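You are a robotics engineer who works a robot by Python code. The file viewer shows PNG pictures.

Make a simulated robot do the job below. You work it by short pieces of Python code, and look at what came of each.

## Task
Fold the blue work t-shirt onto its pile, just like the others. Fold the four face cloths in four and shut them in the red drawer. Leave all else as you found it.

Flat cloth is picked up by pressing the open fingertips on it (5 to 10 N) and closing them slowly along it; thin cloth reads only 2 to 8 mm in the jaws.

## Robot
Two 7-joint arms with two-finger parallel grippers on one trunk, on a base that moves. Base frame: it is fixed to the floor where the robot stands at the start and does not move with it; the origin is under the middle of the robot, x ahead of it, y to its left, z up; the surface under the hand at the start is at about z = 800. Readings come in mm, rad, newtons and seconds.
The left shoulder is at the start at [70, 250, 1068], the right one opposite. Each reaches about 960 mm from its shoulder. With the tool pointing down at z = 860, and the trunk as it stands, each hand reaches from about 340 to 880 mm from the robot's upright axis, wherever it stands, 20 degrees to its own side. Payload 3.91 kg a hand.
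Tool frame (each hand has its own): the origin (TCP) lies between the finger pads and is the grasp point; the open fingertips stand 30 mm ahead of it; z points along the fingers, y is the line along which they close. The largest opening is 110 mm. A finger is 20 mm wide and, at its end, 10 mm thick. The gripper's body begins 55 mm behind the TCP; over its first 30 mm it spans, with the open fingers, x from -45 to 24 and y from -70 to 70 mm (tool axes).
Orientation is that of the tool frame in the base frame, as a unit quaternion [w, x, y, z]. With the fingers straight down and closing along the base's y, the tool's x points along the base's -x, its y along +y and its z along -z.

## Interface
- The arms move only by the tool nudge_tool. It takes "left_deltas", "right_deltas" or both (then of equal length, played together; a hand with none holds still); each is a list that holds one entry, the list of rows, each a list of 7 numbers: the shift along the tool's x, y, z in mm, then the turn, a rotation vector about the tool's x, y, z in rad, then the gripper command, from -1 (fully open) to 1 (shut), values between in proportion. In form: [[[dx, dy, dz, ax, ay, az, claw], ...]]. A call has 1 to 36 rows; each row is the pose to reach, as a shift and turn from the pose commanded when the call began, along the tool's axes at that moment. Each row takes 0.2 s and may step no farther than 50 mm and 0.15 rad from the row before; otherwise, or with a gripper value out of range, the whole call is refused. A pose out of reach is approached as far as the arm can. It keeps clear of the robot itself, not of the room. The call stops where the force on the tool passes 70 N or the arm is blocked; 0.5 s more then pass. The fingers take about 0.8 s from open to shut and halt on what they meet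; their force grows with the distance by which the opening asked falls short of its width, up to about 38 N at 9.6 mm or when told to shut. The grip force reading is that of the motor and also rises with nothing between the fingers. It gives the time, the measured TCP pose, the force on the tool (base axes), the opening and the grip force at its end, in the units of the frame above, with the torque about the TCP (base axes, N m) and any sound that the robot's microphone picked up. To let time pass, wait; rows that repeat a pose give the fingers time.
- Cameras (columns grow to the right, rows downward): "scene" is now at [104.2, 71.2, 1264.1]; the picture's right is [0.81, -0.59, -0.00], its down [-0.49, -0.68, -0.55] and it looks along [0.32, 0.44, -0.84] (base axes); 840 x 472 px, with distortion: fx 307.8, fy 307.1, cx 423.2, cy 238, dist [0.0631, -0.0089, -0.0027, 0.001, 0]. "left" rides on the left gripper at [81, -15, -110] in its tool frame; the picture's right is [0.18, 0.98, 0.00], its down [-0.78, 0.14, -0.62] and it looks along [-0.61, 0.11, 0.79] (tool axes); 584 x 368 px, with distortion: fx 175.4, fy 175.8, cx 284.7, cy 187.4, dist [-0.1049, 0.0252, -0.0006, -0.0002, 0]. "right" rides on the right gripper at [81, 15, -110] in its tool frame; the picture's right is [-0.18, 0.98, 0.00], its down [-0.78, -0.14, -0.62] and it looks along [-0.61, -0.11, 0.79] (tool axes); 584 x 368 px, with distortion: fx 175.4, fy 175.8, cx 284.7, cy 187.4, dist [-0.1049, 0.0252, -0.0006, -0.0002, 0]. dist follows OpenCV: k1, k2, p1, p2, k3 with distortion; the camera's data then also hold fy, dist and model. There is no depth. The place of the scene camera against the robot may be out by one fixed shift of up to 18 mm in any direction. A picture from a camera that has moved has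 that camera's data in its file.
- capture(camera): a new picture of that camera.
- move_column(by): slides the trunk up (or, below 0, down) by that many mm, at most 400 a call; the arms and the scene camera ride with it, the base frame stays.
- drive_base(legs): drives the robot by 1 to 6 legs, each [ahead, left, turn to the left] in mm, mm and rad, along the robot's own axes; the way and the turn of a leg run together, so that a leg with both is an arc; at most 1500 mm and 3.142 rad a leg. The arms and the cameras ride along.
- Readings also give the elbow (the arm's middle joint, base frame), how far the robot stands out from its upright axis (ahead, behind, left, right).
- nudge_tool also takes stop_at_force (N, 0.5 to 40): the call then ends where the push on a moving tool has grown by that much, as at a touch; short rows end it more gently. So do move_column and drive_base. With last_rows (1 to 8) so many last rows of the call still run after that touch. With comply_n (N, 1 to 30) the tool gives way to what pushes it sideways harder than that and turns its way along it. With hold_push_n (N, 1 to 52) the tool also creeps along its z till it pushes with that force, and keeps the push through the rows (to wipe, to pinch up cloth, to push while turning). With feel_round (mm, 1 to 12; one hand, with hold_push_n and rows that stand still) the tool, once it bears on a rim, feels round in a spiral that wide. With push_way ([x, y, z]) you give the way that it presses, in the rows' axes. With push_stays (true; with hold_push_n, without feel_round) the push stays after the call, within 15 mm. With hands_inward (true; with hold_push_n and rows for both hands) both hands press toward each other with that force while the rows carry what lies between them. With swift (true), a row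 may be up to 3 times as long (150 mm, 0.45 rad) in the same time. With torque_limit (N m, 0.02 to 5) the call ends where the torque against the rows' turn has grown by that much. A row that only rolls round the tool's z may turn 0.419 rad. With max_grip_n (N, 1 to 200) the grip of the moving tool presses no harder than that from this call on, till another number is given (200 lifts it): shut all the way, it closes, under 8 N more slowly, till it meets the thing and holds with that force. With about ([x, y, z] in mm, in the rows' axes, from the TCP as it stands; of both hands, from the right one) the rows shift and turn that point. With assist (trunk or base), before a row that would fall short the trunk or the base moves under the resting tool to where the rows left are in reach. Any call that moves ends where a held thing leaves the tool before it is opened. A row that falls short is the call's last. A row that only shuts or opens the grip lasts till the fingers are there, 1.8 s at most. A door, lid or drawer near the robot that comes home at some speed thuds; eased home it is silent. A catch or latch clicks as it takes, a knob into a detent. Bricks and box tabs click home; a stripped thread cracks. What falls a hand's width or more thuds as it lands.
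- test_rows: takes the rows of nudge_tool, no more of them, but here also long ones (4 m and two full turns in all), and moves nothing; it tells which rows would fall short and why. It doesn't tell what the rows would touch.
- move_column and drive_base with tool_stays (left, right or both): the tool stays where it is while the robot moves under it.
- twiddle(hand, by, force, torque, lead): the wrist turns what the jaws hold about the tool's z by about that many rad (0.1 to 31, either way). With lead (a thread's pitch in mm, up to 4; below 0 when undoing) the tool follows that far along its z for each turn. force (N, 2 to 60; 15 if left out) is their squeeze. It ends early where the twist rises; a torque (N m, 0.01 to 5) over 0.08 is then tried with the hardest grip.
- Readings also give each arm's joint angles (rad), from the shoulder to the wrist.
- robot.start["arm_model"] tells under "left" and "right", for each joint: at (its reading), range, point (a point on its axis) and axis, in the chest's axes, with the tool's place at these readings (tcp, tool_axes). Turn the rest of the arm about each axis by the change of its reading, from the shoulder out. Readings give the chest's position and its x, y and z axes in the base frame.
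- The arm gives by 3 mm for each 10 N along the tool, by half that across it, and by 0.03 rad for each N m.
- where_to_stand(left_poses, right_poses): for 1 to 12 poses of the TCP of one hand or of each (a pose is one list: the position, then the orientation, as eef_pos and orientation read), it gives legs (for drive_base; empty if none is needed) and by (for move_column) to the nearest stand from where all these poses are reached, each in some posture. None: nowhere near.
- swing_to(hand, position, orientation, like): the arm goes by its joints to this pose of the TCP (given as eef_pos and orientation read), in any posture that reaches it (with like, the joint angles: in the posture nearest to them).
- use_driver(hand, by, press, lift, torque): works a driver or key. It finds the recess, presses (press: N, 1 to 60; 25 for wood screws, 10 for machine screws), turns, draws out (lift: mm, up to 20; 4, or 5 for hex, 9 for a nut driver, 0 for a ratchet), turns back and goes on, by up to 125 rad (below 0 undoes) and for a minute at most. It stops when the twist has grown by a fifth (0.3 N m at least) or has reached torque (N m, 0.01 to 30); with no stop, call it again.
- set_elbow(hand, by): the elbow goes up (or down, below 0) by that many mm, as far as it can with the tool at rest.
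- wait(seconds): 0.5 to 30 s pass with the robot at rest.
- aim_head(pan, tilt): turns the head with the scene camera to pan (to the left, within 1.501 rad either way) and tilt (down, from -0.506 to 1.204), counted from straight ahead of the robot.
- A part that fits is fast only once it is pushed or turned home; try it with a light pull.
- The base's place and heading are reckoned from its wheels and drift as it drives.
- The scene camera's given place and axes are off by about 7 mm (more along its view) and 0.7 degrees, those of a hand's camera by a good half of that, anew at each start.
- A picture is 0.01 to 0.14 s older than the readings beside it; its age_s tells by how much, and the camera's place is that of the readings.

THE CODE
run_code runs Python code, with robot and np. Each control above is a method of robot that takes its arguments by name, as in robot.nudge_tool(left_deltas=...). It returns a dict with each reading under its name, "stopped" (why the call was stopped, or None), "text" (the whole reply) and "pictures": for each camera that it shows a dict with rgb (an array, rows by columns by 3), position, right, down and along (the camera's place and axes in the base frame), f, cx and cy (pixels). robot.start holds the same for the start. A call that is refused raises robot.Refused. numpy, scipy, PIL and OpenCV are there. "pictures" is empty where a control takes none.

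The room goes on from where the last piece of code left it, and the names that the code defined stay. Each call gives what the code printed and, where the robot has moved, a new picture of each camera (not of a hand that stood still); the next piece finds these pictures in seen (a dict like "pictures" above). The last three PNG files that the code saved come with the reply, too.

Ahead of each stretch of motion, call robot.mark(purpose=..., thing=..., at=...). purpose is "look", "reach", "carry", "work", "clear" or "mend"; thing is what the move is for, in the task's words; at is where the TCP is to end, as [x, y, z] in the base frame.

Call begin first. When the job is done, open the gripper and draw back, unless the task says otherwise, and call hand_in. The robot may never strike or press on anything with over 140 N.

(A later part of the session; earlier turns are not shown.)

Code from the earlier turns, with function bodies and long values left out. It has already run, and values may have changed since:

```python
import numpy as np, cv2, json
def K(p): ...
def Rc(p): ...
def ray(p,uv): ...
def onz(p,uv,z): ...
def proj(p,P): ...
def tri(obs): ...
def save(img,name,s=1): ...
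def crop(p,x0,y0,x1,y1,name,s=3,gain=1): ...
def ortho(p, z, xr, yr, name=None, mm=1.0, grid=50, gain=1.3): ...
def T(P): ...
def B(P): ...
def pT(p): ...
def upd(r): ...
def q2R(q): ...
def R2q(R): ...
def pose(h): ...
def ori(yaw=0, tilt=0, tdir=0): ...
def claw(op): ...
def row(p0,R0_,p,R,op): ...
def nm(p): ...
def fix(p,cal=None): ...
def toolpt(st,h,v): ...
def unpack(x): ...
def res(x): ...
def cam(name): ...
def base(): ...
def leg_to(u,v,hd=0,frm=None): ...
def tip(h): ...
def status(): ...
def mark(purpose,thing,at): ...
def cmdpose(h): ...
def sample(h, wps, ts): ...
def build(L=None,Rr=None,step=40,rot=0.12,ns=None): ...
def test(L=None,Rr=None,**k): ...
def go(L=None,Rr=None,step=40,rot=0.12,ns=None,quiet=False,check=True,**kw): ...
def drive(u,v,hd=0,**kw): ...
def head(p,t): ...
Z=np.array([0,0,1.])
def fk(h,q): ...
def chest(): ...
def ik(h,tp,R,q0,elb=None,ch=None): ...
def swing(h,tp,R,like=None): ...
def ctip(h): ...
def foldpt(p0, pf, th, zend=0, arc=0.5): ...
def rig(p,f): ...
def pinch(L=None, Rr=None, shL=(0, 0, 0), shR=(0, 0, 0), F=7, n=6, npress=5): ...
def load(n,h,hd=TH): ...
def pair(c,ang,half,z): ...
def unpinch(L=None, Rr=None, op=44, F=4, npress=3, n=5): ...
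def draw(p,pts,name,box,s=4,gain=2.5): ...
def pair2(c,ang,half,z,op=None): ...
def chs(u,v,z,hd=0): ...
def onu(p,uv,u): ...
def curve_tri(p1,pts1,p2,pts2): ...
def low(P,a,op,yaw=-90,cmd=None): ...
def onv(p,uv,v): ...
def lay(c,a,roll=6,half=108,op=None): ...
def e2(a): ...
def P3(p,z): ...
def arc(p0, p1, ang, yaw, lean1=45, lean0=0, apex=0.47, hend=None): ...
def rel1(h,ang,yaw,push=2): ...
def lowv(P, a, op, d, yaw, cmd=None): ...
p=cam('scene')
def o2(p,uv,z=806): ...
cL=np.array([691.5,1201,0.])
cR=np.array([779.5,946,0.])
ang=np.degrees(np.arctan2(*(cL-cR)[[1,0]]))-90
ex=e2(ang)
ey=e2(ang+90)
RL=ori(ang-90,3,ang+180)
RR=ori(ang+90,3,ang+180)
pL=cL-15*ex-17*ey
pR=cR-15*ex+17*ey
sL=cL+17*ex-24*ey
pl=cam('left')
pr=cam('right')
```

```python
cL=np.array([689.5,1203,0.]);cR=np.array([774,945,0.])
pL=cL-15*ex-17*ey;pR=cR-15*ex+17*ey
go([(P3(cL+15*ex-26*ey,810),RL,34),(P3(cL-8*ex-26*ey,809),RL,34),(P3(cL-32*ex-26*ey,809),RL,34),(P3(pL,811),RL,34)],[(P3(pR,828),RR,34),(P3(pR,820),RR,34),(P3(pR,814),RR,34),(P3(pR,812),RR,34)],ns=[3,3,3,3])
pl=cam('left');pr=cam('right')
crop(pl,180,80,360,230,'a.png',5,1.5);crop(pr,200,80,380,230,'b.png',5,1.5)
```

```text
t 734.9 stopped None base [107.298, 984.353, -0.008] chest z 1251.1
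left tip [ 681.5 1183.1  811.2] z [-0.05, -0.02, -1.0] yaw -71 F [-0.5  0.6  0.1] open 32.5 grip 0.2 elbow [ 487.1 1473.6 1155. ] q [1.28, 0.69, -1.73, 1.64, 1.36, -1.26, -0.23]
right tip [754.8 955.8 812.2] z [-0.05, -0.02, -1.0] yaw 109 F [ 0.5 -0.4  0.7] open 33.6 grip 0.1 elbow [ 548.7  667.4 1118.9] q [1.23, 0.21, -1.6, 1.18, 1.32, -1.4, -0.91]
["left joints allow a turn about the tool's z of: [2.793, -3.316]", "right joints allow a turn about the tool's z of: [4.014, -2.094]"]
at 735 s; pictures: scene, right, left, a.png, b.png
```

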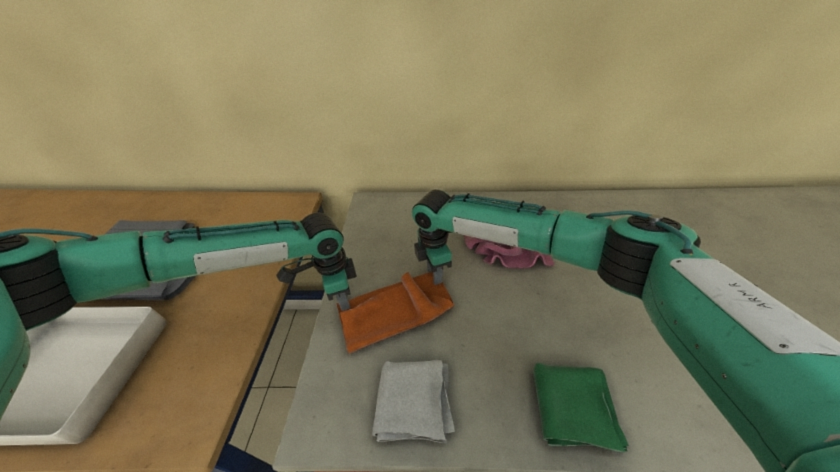

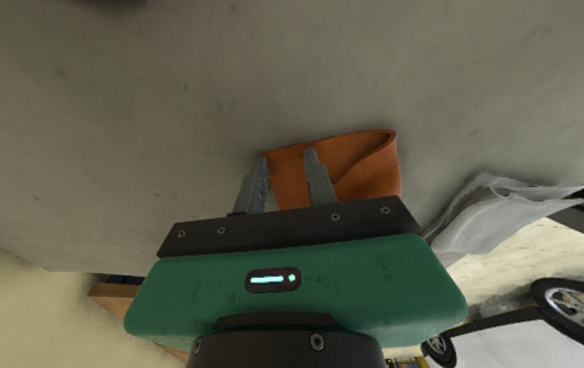

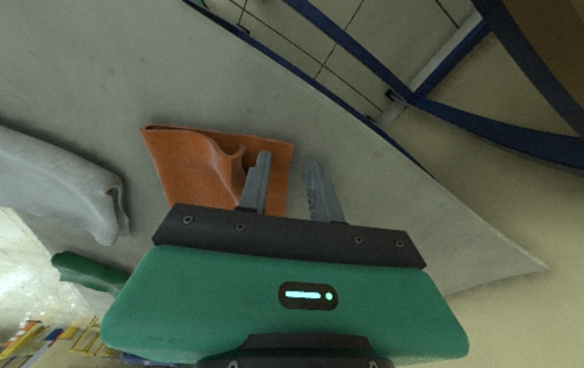

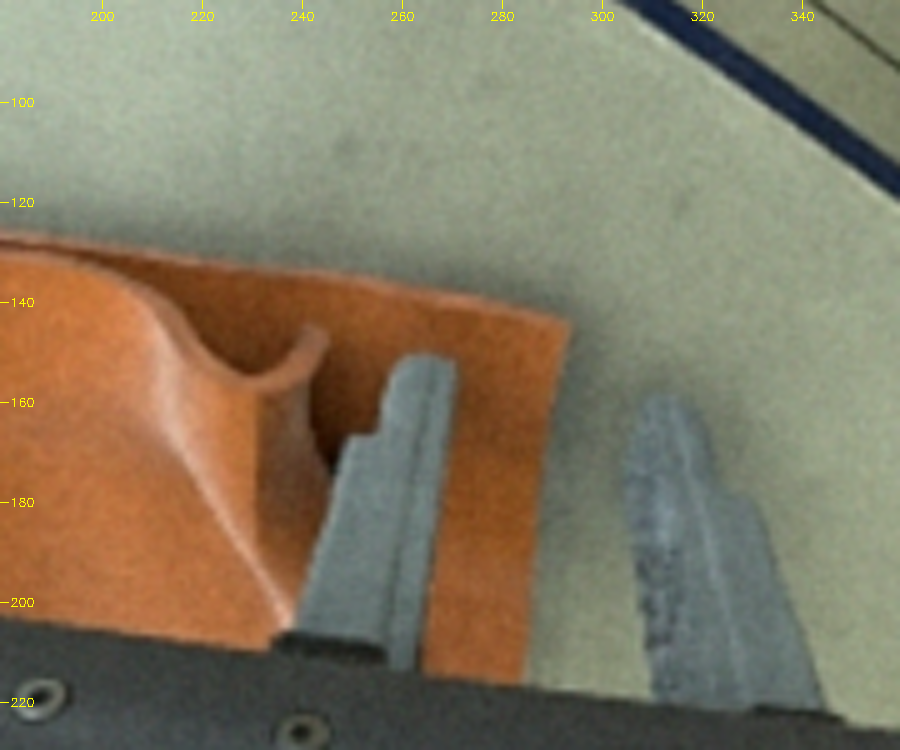

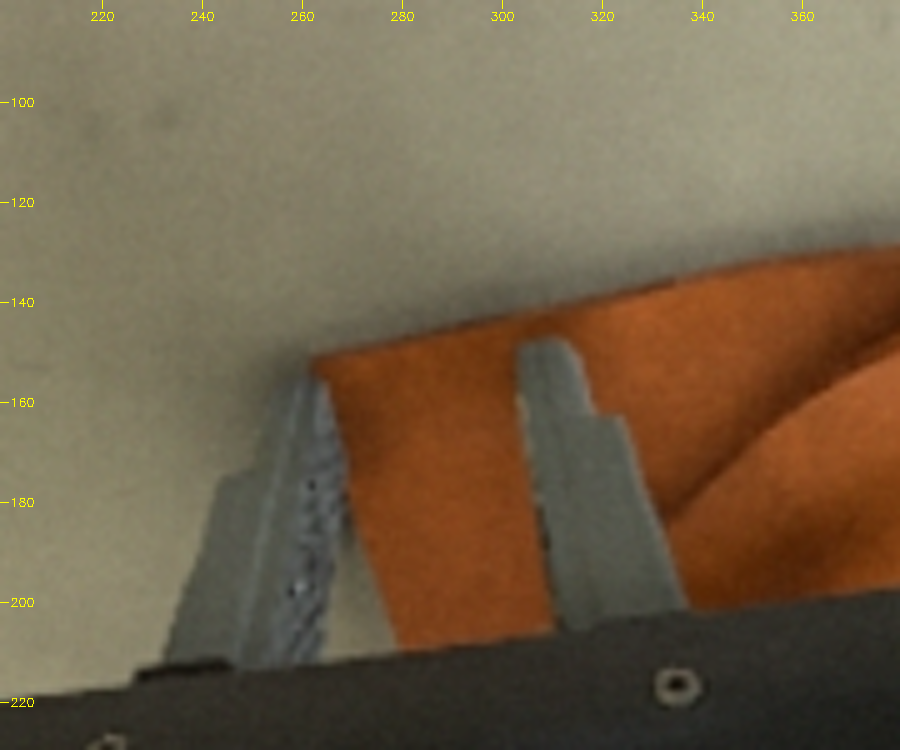

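```python
c=onz(pl,(294,144),805);c2=onz(pr,(261,151),805);print(c.round(1),c2.round(1),(c-ctip('left'))@ex,(c-ctip('left'))@ey,(c2-ctip('right'))@ex,(c2-ctip('right'))@ey)
d=(c-ctip('left'))@ex-14
go([(ctip('left')+d*ex-1*Z,RL,34)],[(ctip('right')-2*Z,RR,34)],ns=[2],quiet=True)
pinch(True,True,-14*ex,-14*ex,F=6)
pl=cam('left');pr=cam('right')
crop(pl,180,80,360,230,'a.png',5,1.5);crop(pr,200,80,380,230,'b.png',5,1.5)
```

```text
[ 677.7 1201.2  805. ] [775.5 948.7 805. ] 2.3686354121298248 18.357738110968423 17.2438528244211 -13.485995814610083
t 739.0 stopped None base [107.259, 984.261, -0.008] chest z 1251.0
left tip [ 657.3 1173.6  805.1] z [-0.05, -0.02, -1.0] yaw -71 F [1.4 0.7 6.8] open 7.8 grip 4.5 elbow [ 483.3 1477.2 1149. ] q [1.25, 0.7, -1.73, 1.71, 1.31, -1.25, -0.17]
right tip [742.  951.4 809.6] z [-0.05, -0.02, -1.0] yaw 109 F [ 1.9 -0.7  6.1] open 3.9 grip 31.3 elbow [ 544.9  656.2 1115.1] q [1.22, 0.24, -1.6, 1.24, 1.31, -1.4, -0.88]
["left joints allow a turn about the tool's z of: [2.793, -3.316]", "right joints allow a turn about the tool's z of: [4.014, -2.094]"]
at 739 s; pictures: scene, right, left, a.png, b.png
```

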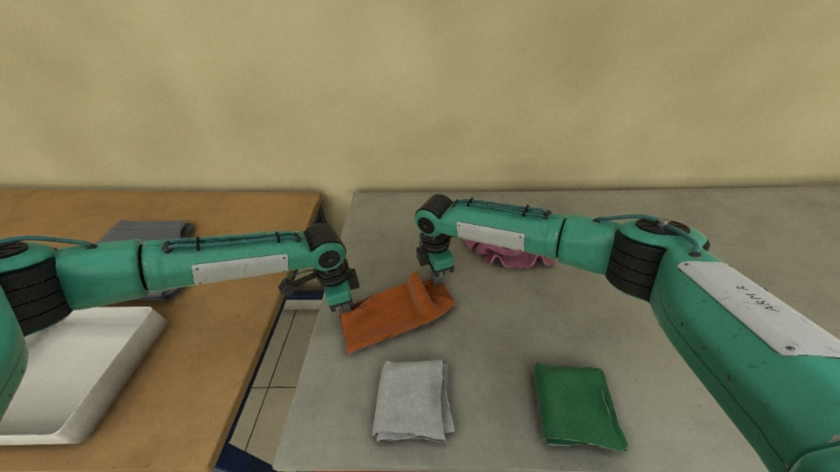

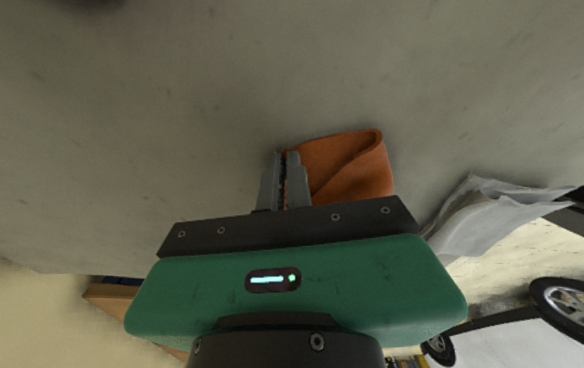

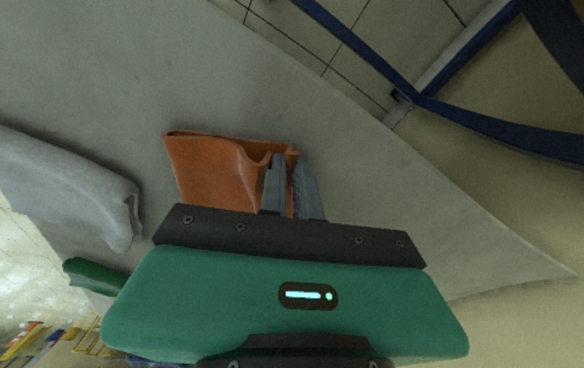

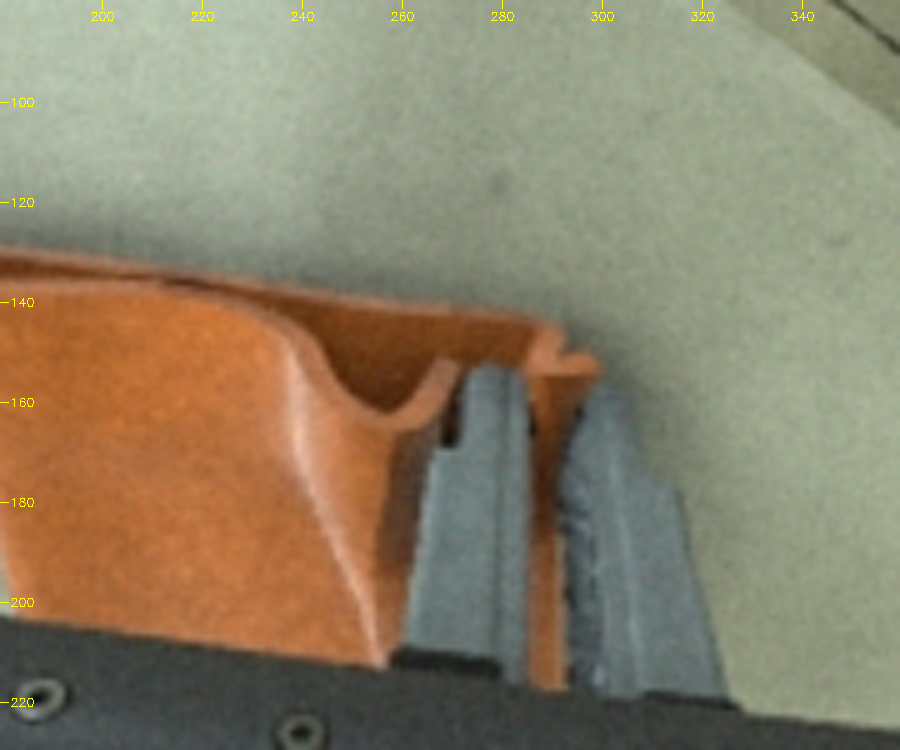

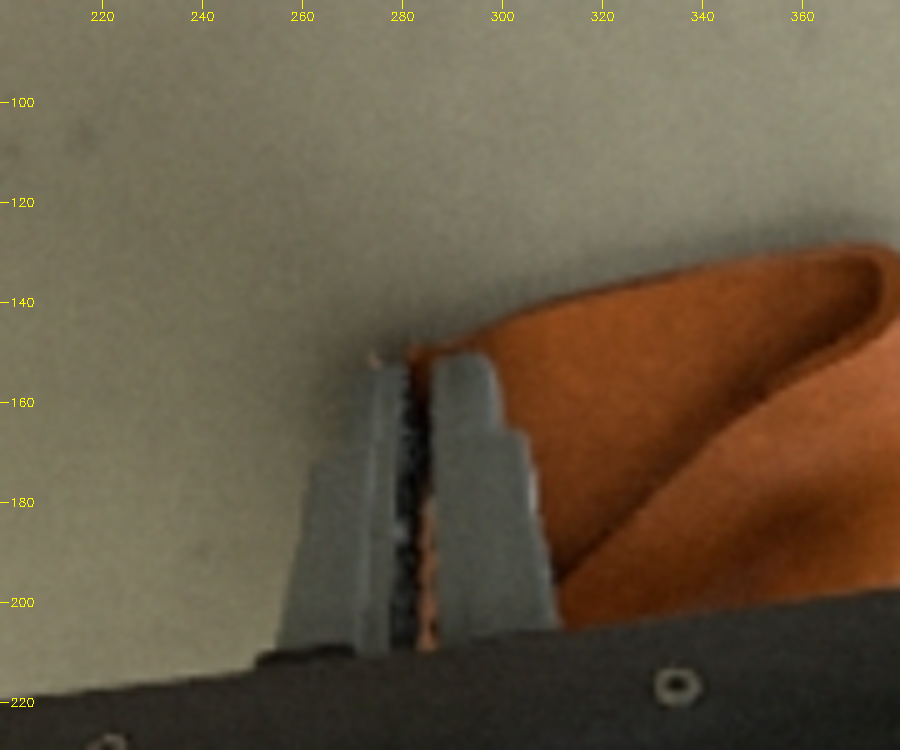

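```python
a=ctip('left');b=ctip('right');m=(a+b)/2;print(np.linalg.norm(a-b))
def two(c,z,an,w=237,lean=0,ld=180):
    ey=e2(an+90);c=P3(c,z)
    return (c+w/2*ey,ori(an-90,lean,ld),0),(c-w/2*ey,ori(an+90,lean,ld),0)
mark('mend','orange face cloth',(720,1040,1100))
Ws=[two((690,1060),860,18,237,2,199),two((690,1052),970,11),two((720,1040),1100,0)]
go([(a,None,0)]+[w[0] for w in Ws],[(b,None,0)]+[w[1] for w in Ws],ns=[2,3,4,5])
p=cam('scene');crop(p,300,130,520,380,'a.png',4,1.4)
```

```text
237.89529054514776
t 742.8 stopped None base [107.298, 984.353, -0.008] chest z 1251.7
left tip [ 720.  1157.5 1099.1] z [0.0, 0.0, -1.0] yaw -90 F [-0.2  0.5 -0.3] open 4.2 grip 33.4 elbow [ 508.3 1462.2 1286. ] q [1.67, 0.66, -1.53, 1.68, 1.66, -1.66, -0.54]
right tip [ 718.3  920.  1098.3] z [0.0, -0.0, -1.0] yaw 90 F [0.4 0.1 0.4] open 3.6 grip 30.1 elbow [ 550.8  592.8 1249.8] q [1.56, 0.4, -1.37, 1.58, 1.55, -1.76, -0.41]
["left joints allow a turn about the tool's z of: [2.443, -3.491]", "right joints allow a turn about the tool's z of: [3.316, -2.443]"]
at 743 s; pictures: scene, right, left, a.png
```

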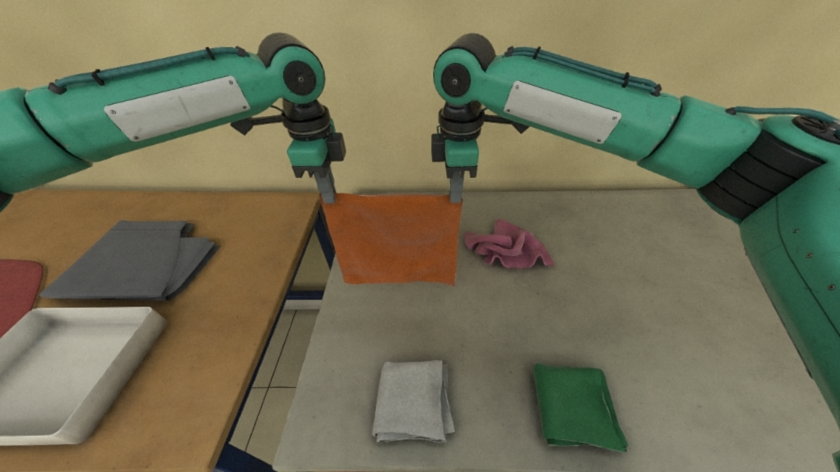

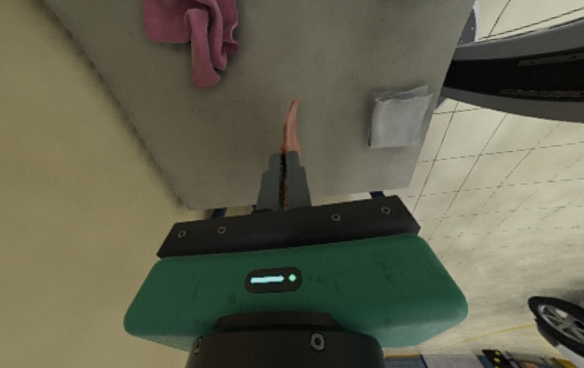

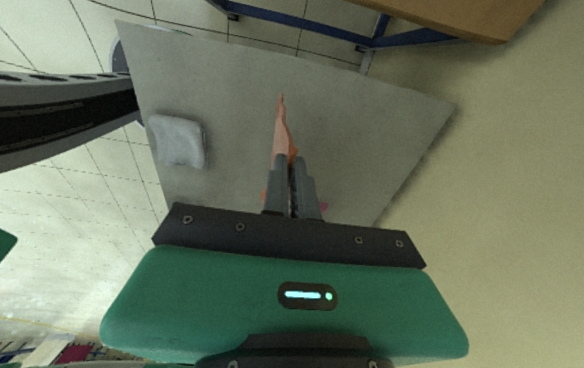

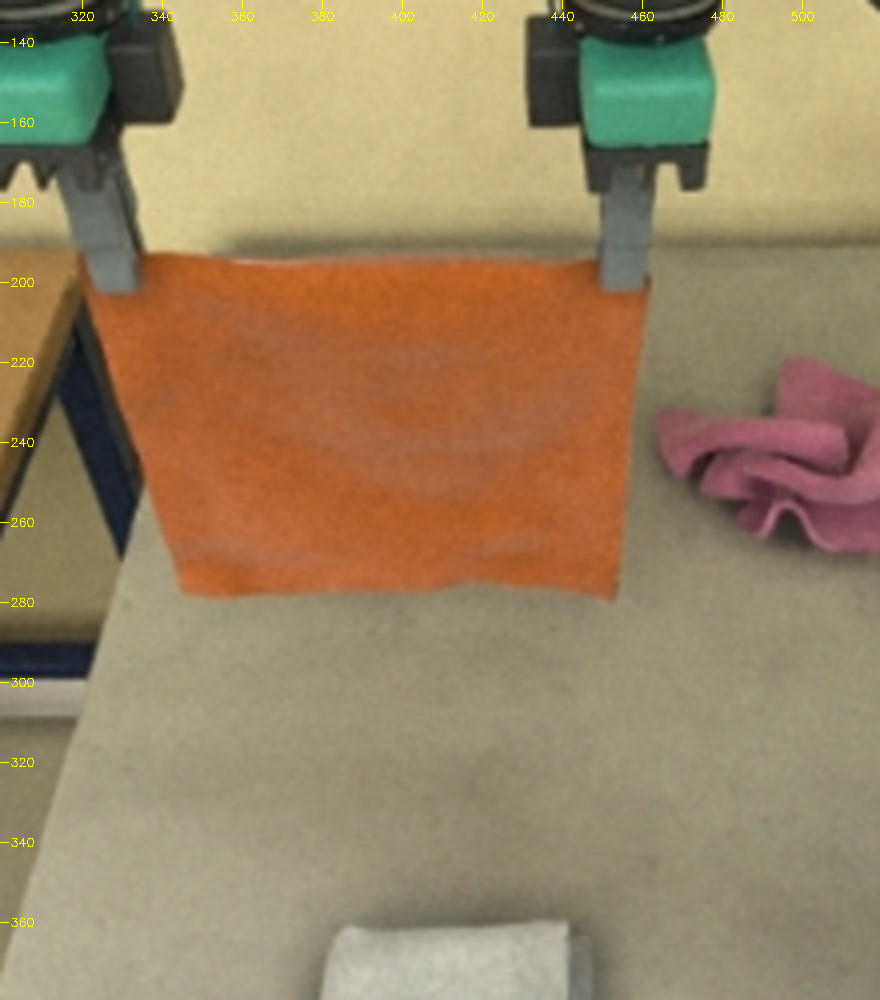

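```python
print(onu(p,(345,278),716).round(),onu(p,(453,280),716).round(),onu(p,(321,193),720).round(),onu(p,(462,197),720).round())
mark('work','orange face cloth',(595,1040,903))
Ws=[two((750,1040),1072,0),two((722,1040),1032,0),two((662,1040),968,0),two((595,1040),903,0)]
go([w[0] for w in Ws],[w[1] for w in Ws],ns=[3,2,3,4])
p=cam('scene');pl=cam('left');pr=cam('right')
ortho(p,805,(520,800),(860,1220),'a.png',0.4,20,1.4);ortho(pl,805,(520,800),(1050,1260),'b.png',0.4,20,1.4);ortho(pr,805,(520,800),(820,1030),'c.png',0.4,20,1.4)
```

```text
[ 716. 1172.  861.] [716. 909. 846.] [ 720. 1166. 1116.] [ 720.  905. 1102.]
t 746.7 stopped None base [107.298, 984.353, -0.008] chest z 1250.5
left tip [ 594.8 1158.9  903.5] z [-0.0, 0.0, -1.0] yaw -90 F [-0.3  0.6  0.2] open 4.2 grip 33.5 elbow [ 473.1 1502.  1193.9] q [1.39, 0.78, -1.7, 2.05, 1.33, -1.4, -0.27]
right tip [594.4 922.3 902.5] z [0.0, -0.0, -1.0] yaw 90 F [ 0.7 -0.5  0.8] open 3.6 grip 30.2 elbow [ 520.3  559.  1143.8] q [1.27, 0.5, -1.57, 1.94, 1.27, -1.54, -0.13]
["left joints allow a turn about the tool's z of: [2.618, -3.316]", "right joints allow a turn about the tool's z of: [3.316, -2.793]"]
at 747 s; pictures: scene, right, left, a.png, b.png, c.png
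```

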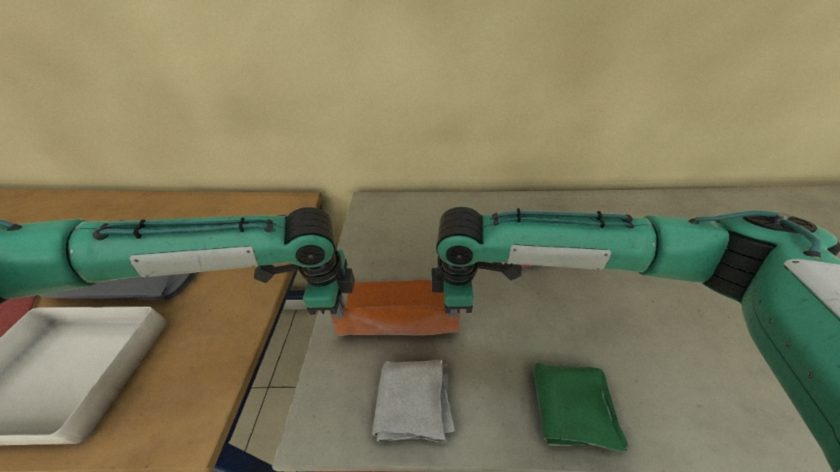

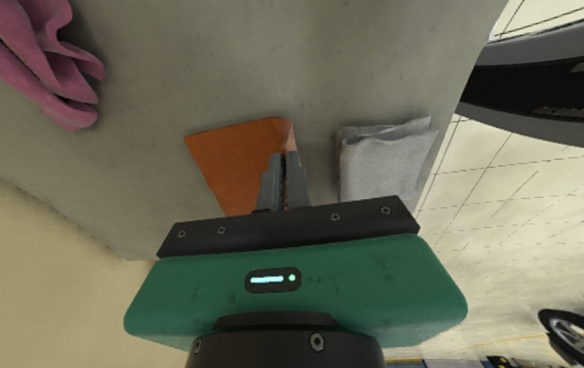

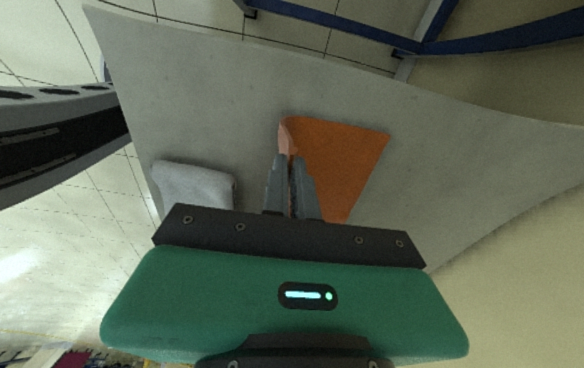

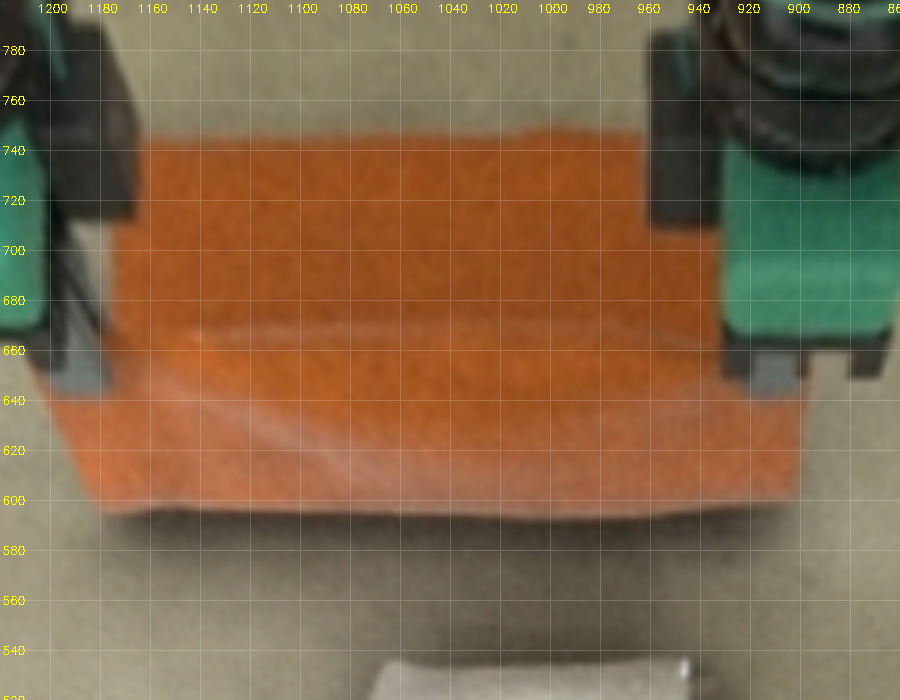

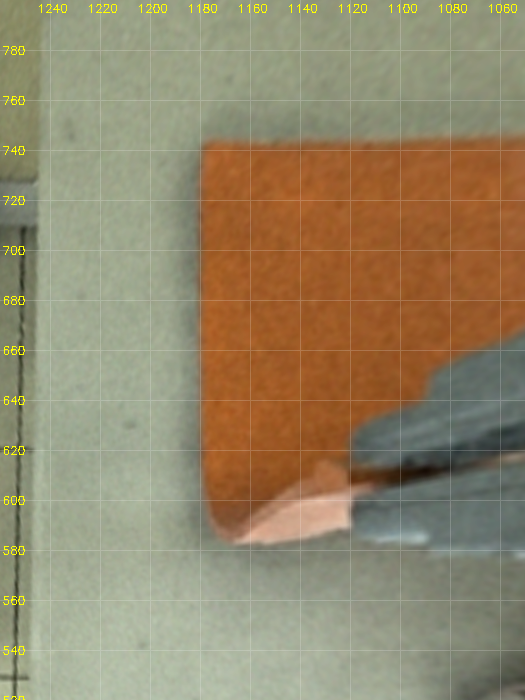

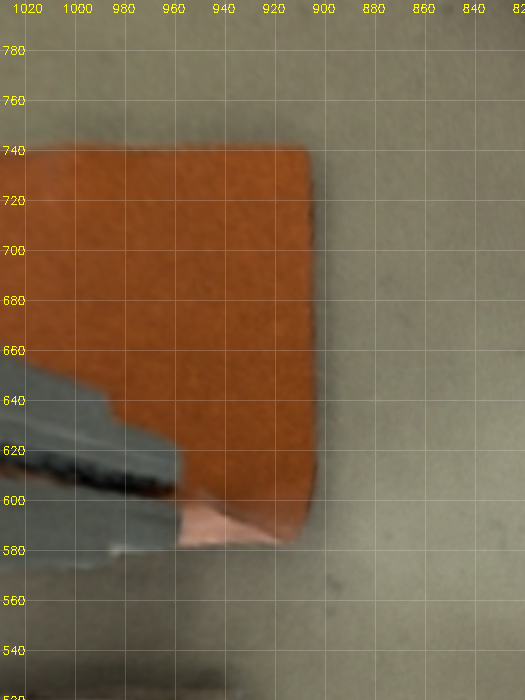

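```python
mark('work','orange face cloth',(718,1041,822))
Ws=[two((630,1041),908,0,237,8),two((672,1041),885,0,237,24),two((703,1041),850,0,237,38),two((718,1041),823,0,237,44)]
go([w[0] for w in Ws],[w[1] for w in Ws],ns=[3,3,3,3])
pl=cam('left');pr=cam('right')
crop(pl,200,80,380,230,'a.png',5,1.5);crop(pr,200,80,380,230,'b.png',5,1.5)
```

```text
t 750.3 stopped None base [107.298, 984.353, -0.008] chest z 1249.9
left tip [ 717.5 1159.4  822.5] z [-0.69, -0.0, -0.72] yaw -90 F [-0.4  0.5 -0.1] open 4.2 grip 32.5 elbow [ 553.1 1304.7 1119.9] q [1.24, 0.23, -1.69, 0.69, 1.86, -1.88, -1.09]
right tip [720.2 923.7 822.7] z [-0.7, 0.0, -0.72] yaw 91 F [-0.2 -1.5  1.8] open 3.4 grip 29.5 elbow [ 546.6  784.6 1105. ] q [1.2, -0.08, -1.52, 0.36, 1.7, -1.94, -1.11]
["left joints allow a turn about the tool's z of: [1.92, -4.189]", "right joints allow a turn about the tool's z of: [4.014, -1.745]"]
at 750 s; pictures: scene, right, left, a.png, b.png
```

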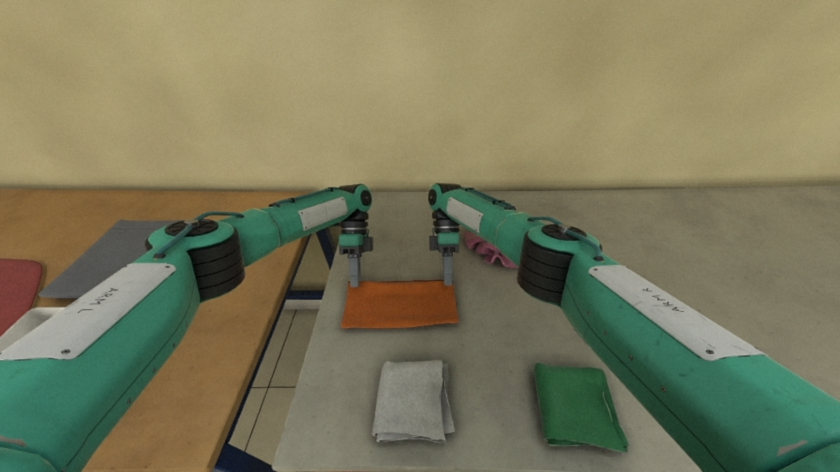

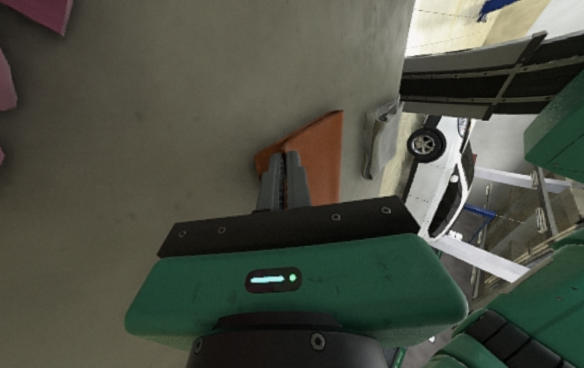

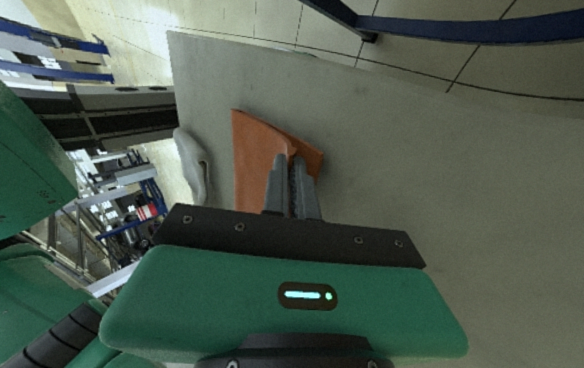

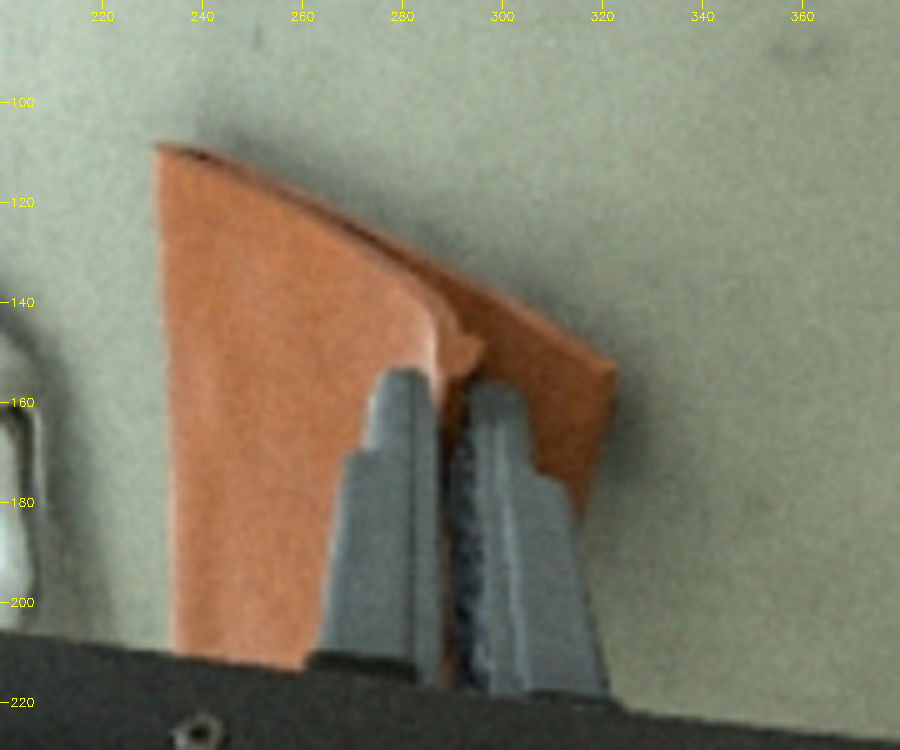

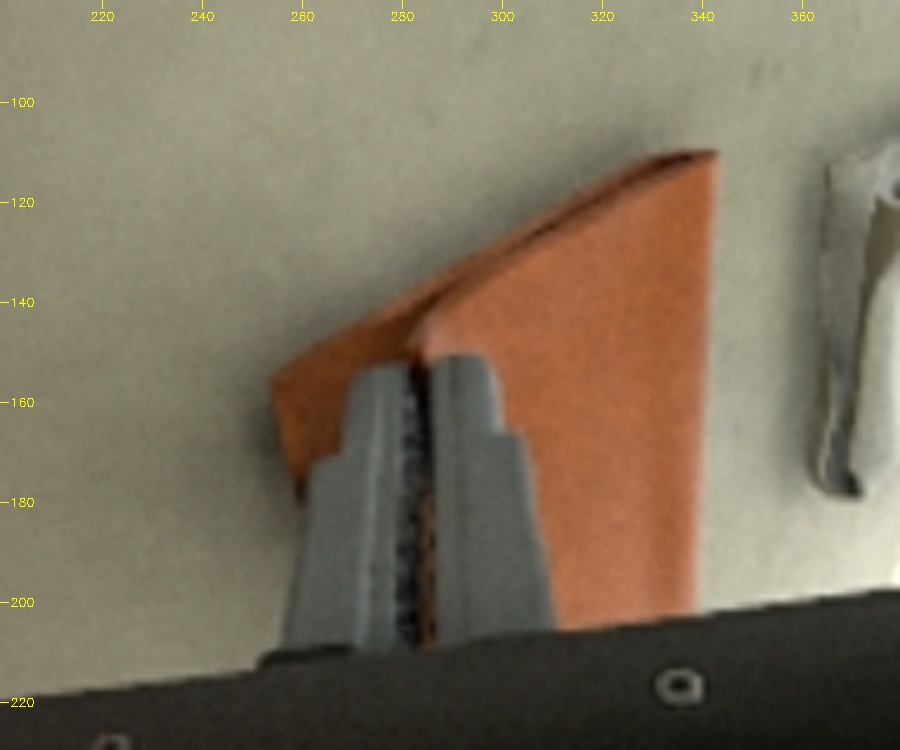

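```python
mark('clear','orange face cloth',(675,1165,870))
def relb(h,yaw,push=3,ln=30):
    a=ctip(h);ex=e2(180)
    return [(a-push*ex-3*Z,None,0),(a-(push+2)*ex+1*Z,ori(yaw,42,180),18),(a-(push+32)*ex+14*Z,ori(yaw,ln,180),22)]
WL=relb('left',-90)+[((745,1163,885),ori(-75,15,180),28),((680,1168,885),ori(0,5,270),36)]
WR=relb('right',90)+[((750,915,890),ori(90,15,180),28),((765,700,950),ori(90,0,180),34)]
go(WL,WR,ns=[1,2,2,2,10])
p=cam('scene');pl=cam('left')
ortho(p,808,(560,800),(860,1220),'a.png',0.4,20,1.4);ortho(pl,808,(560,800),(900,1260),'b.png',0.4,20,1.4)
```

```text
t 755.1 stopped None base [107.298, 984.353, -0.008] chest z 1250.6
left tip [ 679.6 1167.   886.1] z [-0.0, -0.09, -1.0] yaw 0 F [-0.4  0.7  0.2] open 35.0 grip 0.1 elbow [ 483.4 1491.  1197.1] q [1.4, 0.75, -1.72, 1.77, 1.44, -1.26, 1.05]
right tip [762.  699.8 951.8] z [0.0, 0.0, -1.0] yaw 90 F [ 0.5 -0.9  0.6] open 32.5 grip 0.0 elbow [ 470.   467.5 1200.9] q [1.4, 0.78, -1.51, 1.52, 1.45, -1.5, -0.83]
["left joints allow a turn about the tool's z of: [4.014, -1.92]", "right joints allow a turn about the tool's z of: [3.84, -2.094]"]
at 755 s; pictures: scene, right, left, a.png, b.png
```

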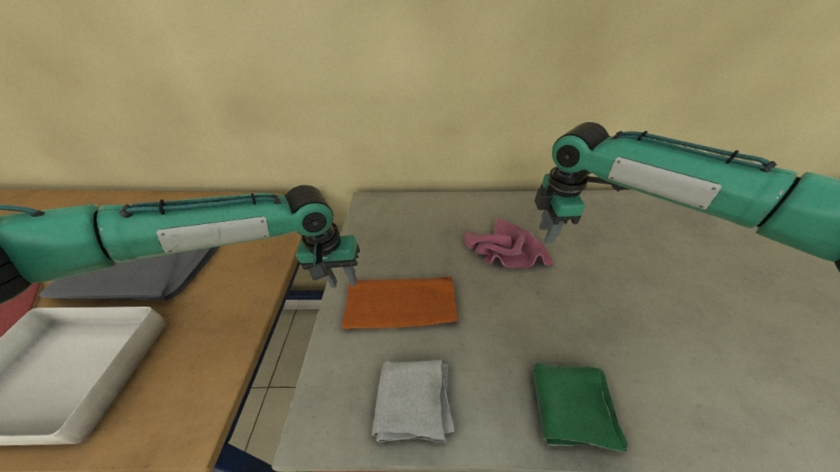

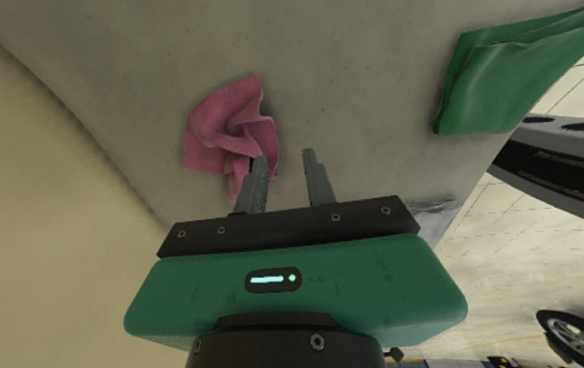

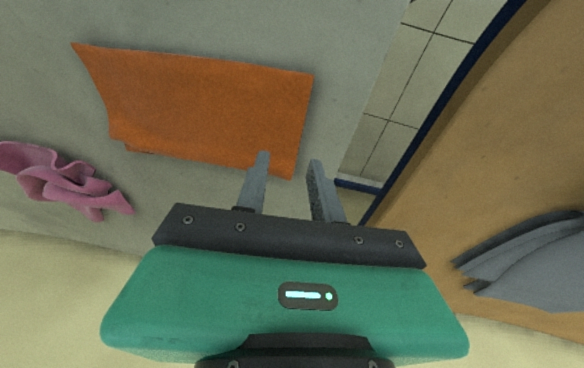

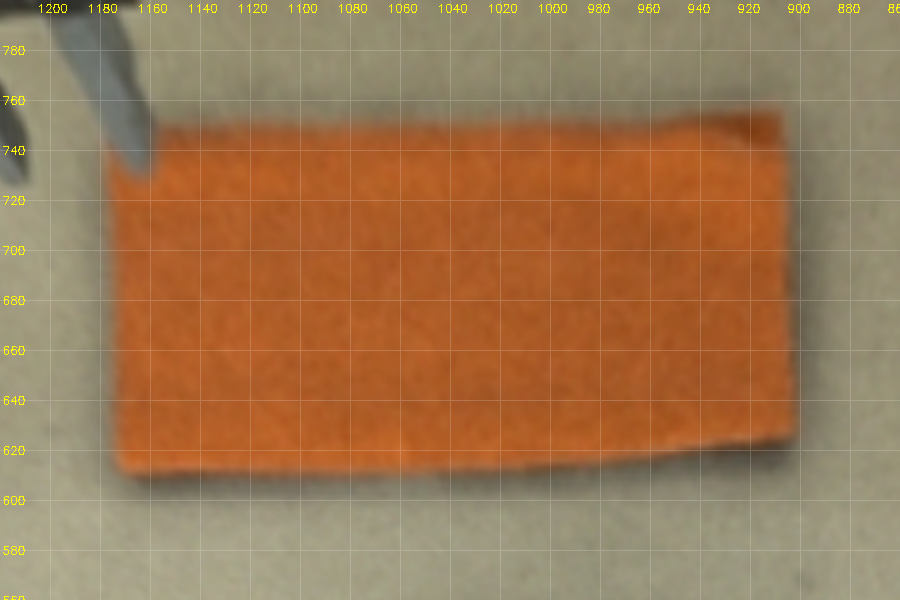

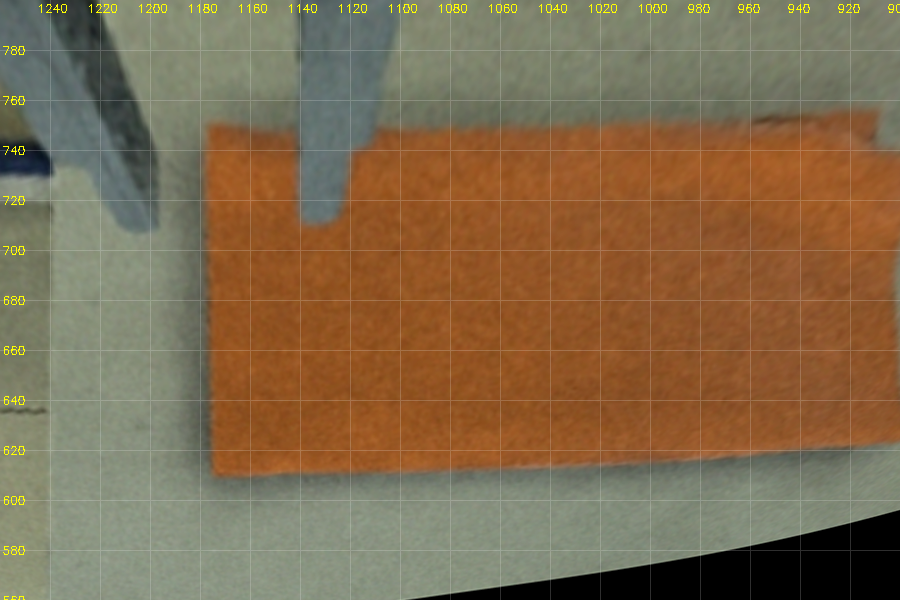

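```python
ang=91.5;ex=e2(ang);yaw=1.5
e=np.array([680,1176.5,0.]);b0=e-16*ex
mark('reach','orange face cloth',P3(b0,814))
go([(P3(b0,835),ori(yaw,6,ang+180),36),(P3(b0,813),ori(yaw,6,ang+180),36)],None,ns=[2,3],quiet=True)
pinch(True,None,-13*ex,F=6)
go([(None,None,0)],None,ns=[2])
pl=cam('left');crop(pl,200,80,380,230,'a.png',5,1.5)
```

```text
t 760.4 stopped None base [107.298, 984.353, -0.008] chest z 1250.4
left tip [ 681.9 1147.8  809.5] z [0.01, -0.1, -0.99] yaw 2 F [0.1 2.1 5.8] open 7.8 grip 33.4 elbow [ 492.8 1466.7 1156. ] q [1.29, 0.67, -1.76, 1.67, 1.34, -1.15, 1.08]
right tip [761.8 699.6 951.8] z [0.0, 0.0, -1.0] yaw 90 F [ 0.5 -0.5  0.7] open 32.5 grip 0.1 elbow [ 470.   467.5 1200.9] q [1.4, 0.78, -1.51, 1.52, 1.45, -1.5, -0.83]
["left joints allow a turn about the tool's z of: [4.014, -1.92]"]
t 760.9 stopped None base [107.298, 984.353, -0.008] chest z 1250.4
left tip [ 681.9 1147.8  809.5] z [0.01, -0.1, -0.99] yaw 2 F [0.4 1.9 5.4] open 7.8 grip 32.9 elbow [ 492.8 1466.7 1156. ] q [1.29, 0.67, -1.76, 1.67, 1.34, -1.15, 1.08]
right tip [761.7 699.8 951.9] z [0.0, 0.0, -1.0] yaw 90 F [ 0.4 -0.6  0.7] open 32.5 grip 0.0 elbow [ 470.   467.5 1200.9] q [1.4, 0.78, -1.51, 1.52, 1.45, -1.5, -0.83]
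["left joints allow a turn about the tool's z of: [4.014, -1.92]"]
at 761 s; pictures: scene, left, a.png
```

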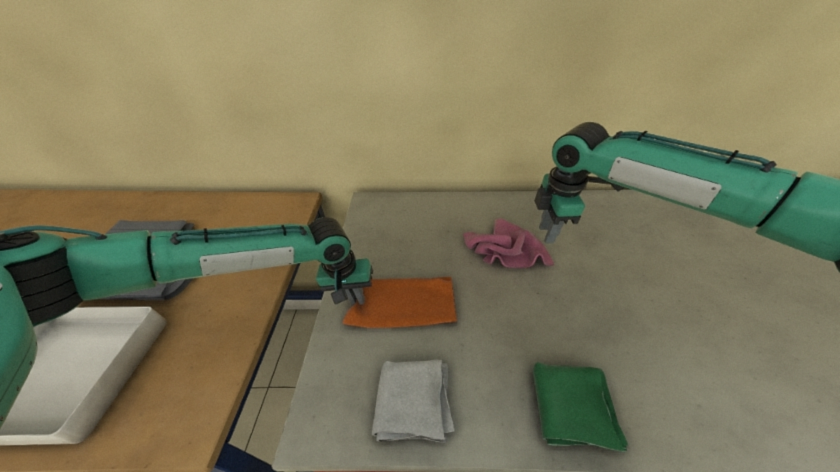

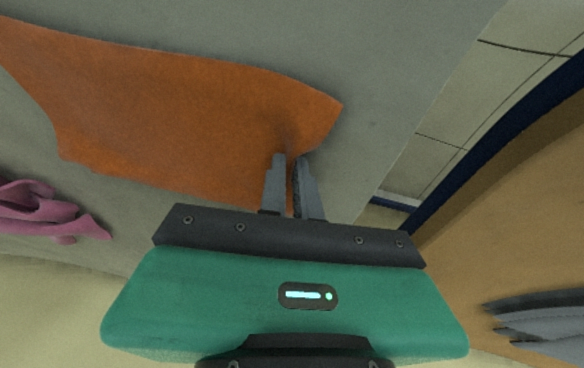

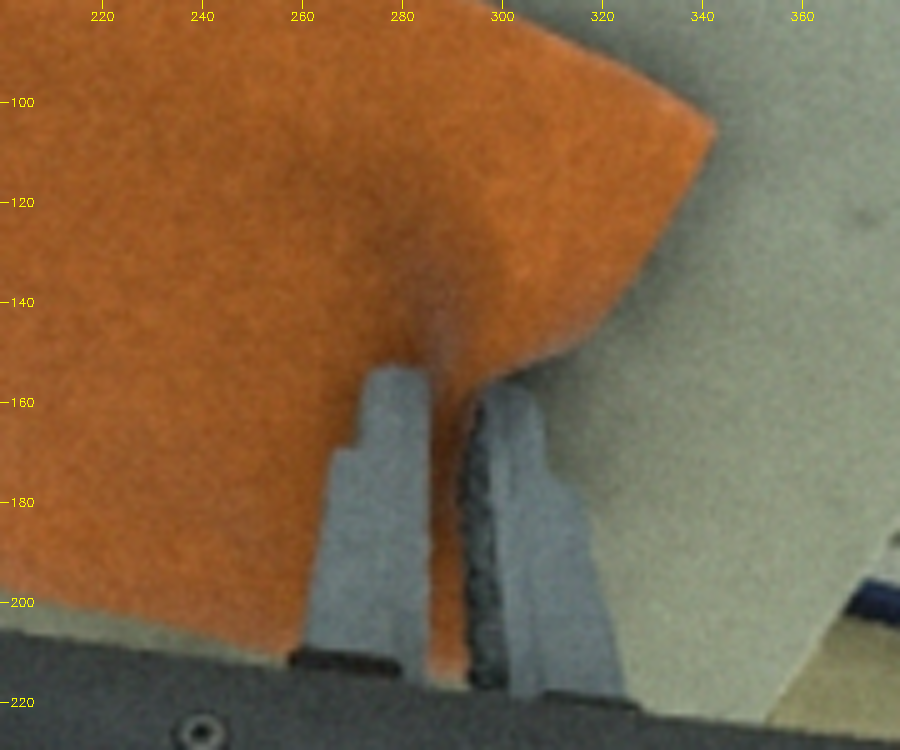

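```python
b0=ctip('left');b1=b0-203*ex;b1[2]=826
mark('work','orange face cloth',b1)
W=arc(b0,b1,ang,yaw,lean0=-6,apex=0.5)
r0=ctip('right')
go(W[:3],[(r0+[0,-30,0],),(r0+[0,-90,-5],),((762,545,935),)],ns=[3,3,4])
p=cam('scene');pl=cam('left');crop(pl,160,40,400,230,'a.png',4,1.5);crop(p,340,240,480,350,'b.png',7,1.4)
```

```text
t 763.5 stopped None base [107.298, 984.353, -0.008] chest z 1250.5
left tip [ 683.8 1054.   911.3] z [-0.01, 0.2, -0.98] yaw 1 F [-0.5  0.5 -0.1] open 7.6 grip 31.3 elbow [ 561.5 1350.9 1212.9] q [1.48, 0.35, -1.77, 1.61, 1.42, -1.55, 1.32]
right tip [761.7 544.3 935. ] z [0.0, 0.0, -1.0] yaw 90 F [ 0.4 -0.7  0.9] open 32.5 grip 0.0 elbow [ 411.9  414.9 1203.1] q [1.36, 0.97, -1.5, 1.39, 1.47, -1.45, -1.15]
["left joints allow a turn about the tool's z of: [4.189, -1.745]", "right joints allow a turn about the tool's z of: [4.189, -1.745]"]
at 763 s; pictures: scene, right, left, a.png, b.png
```

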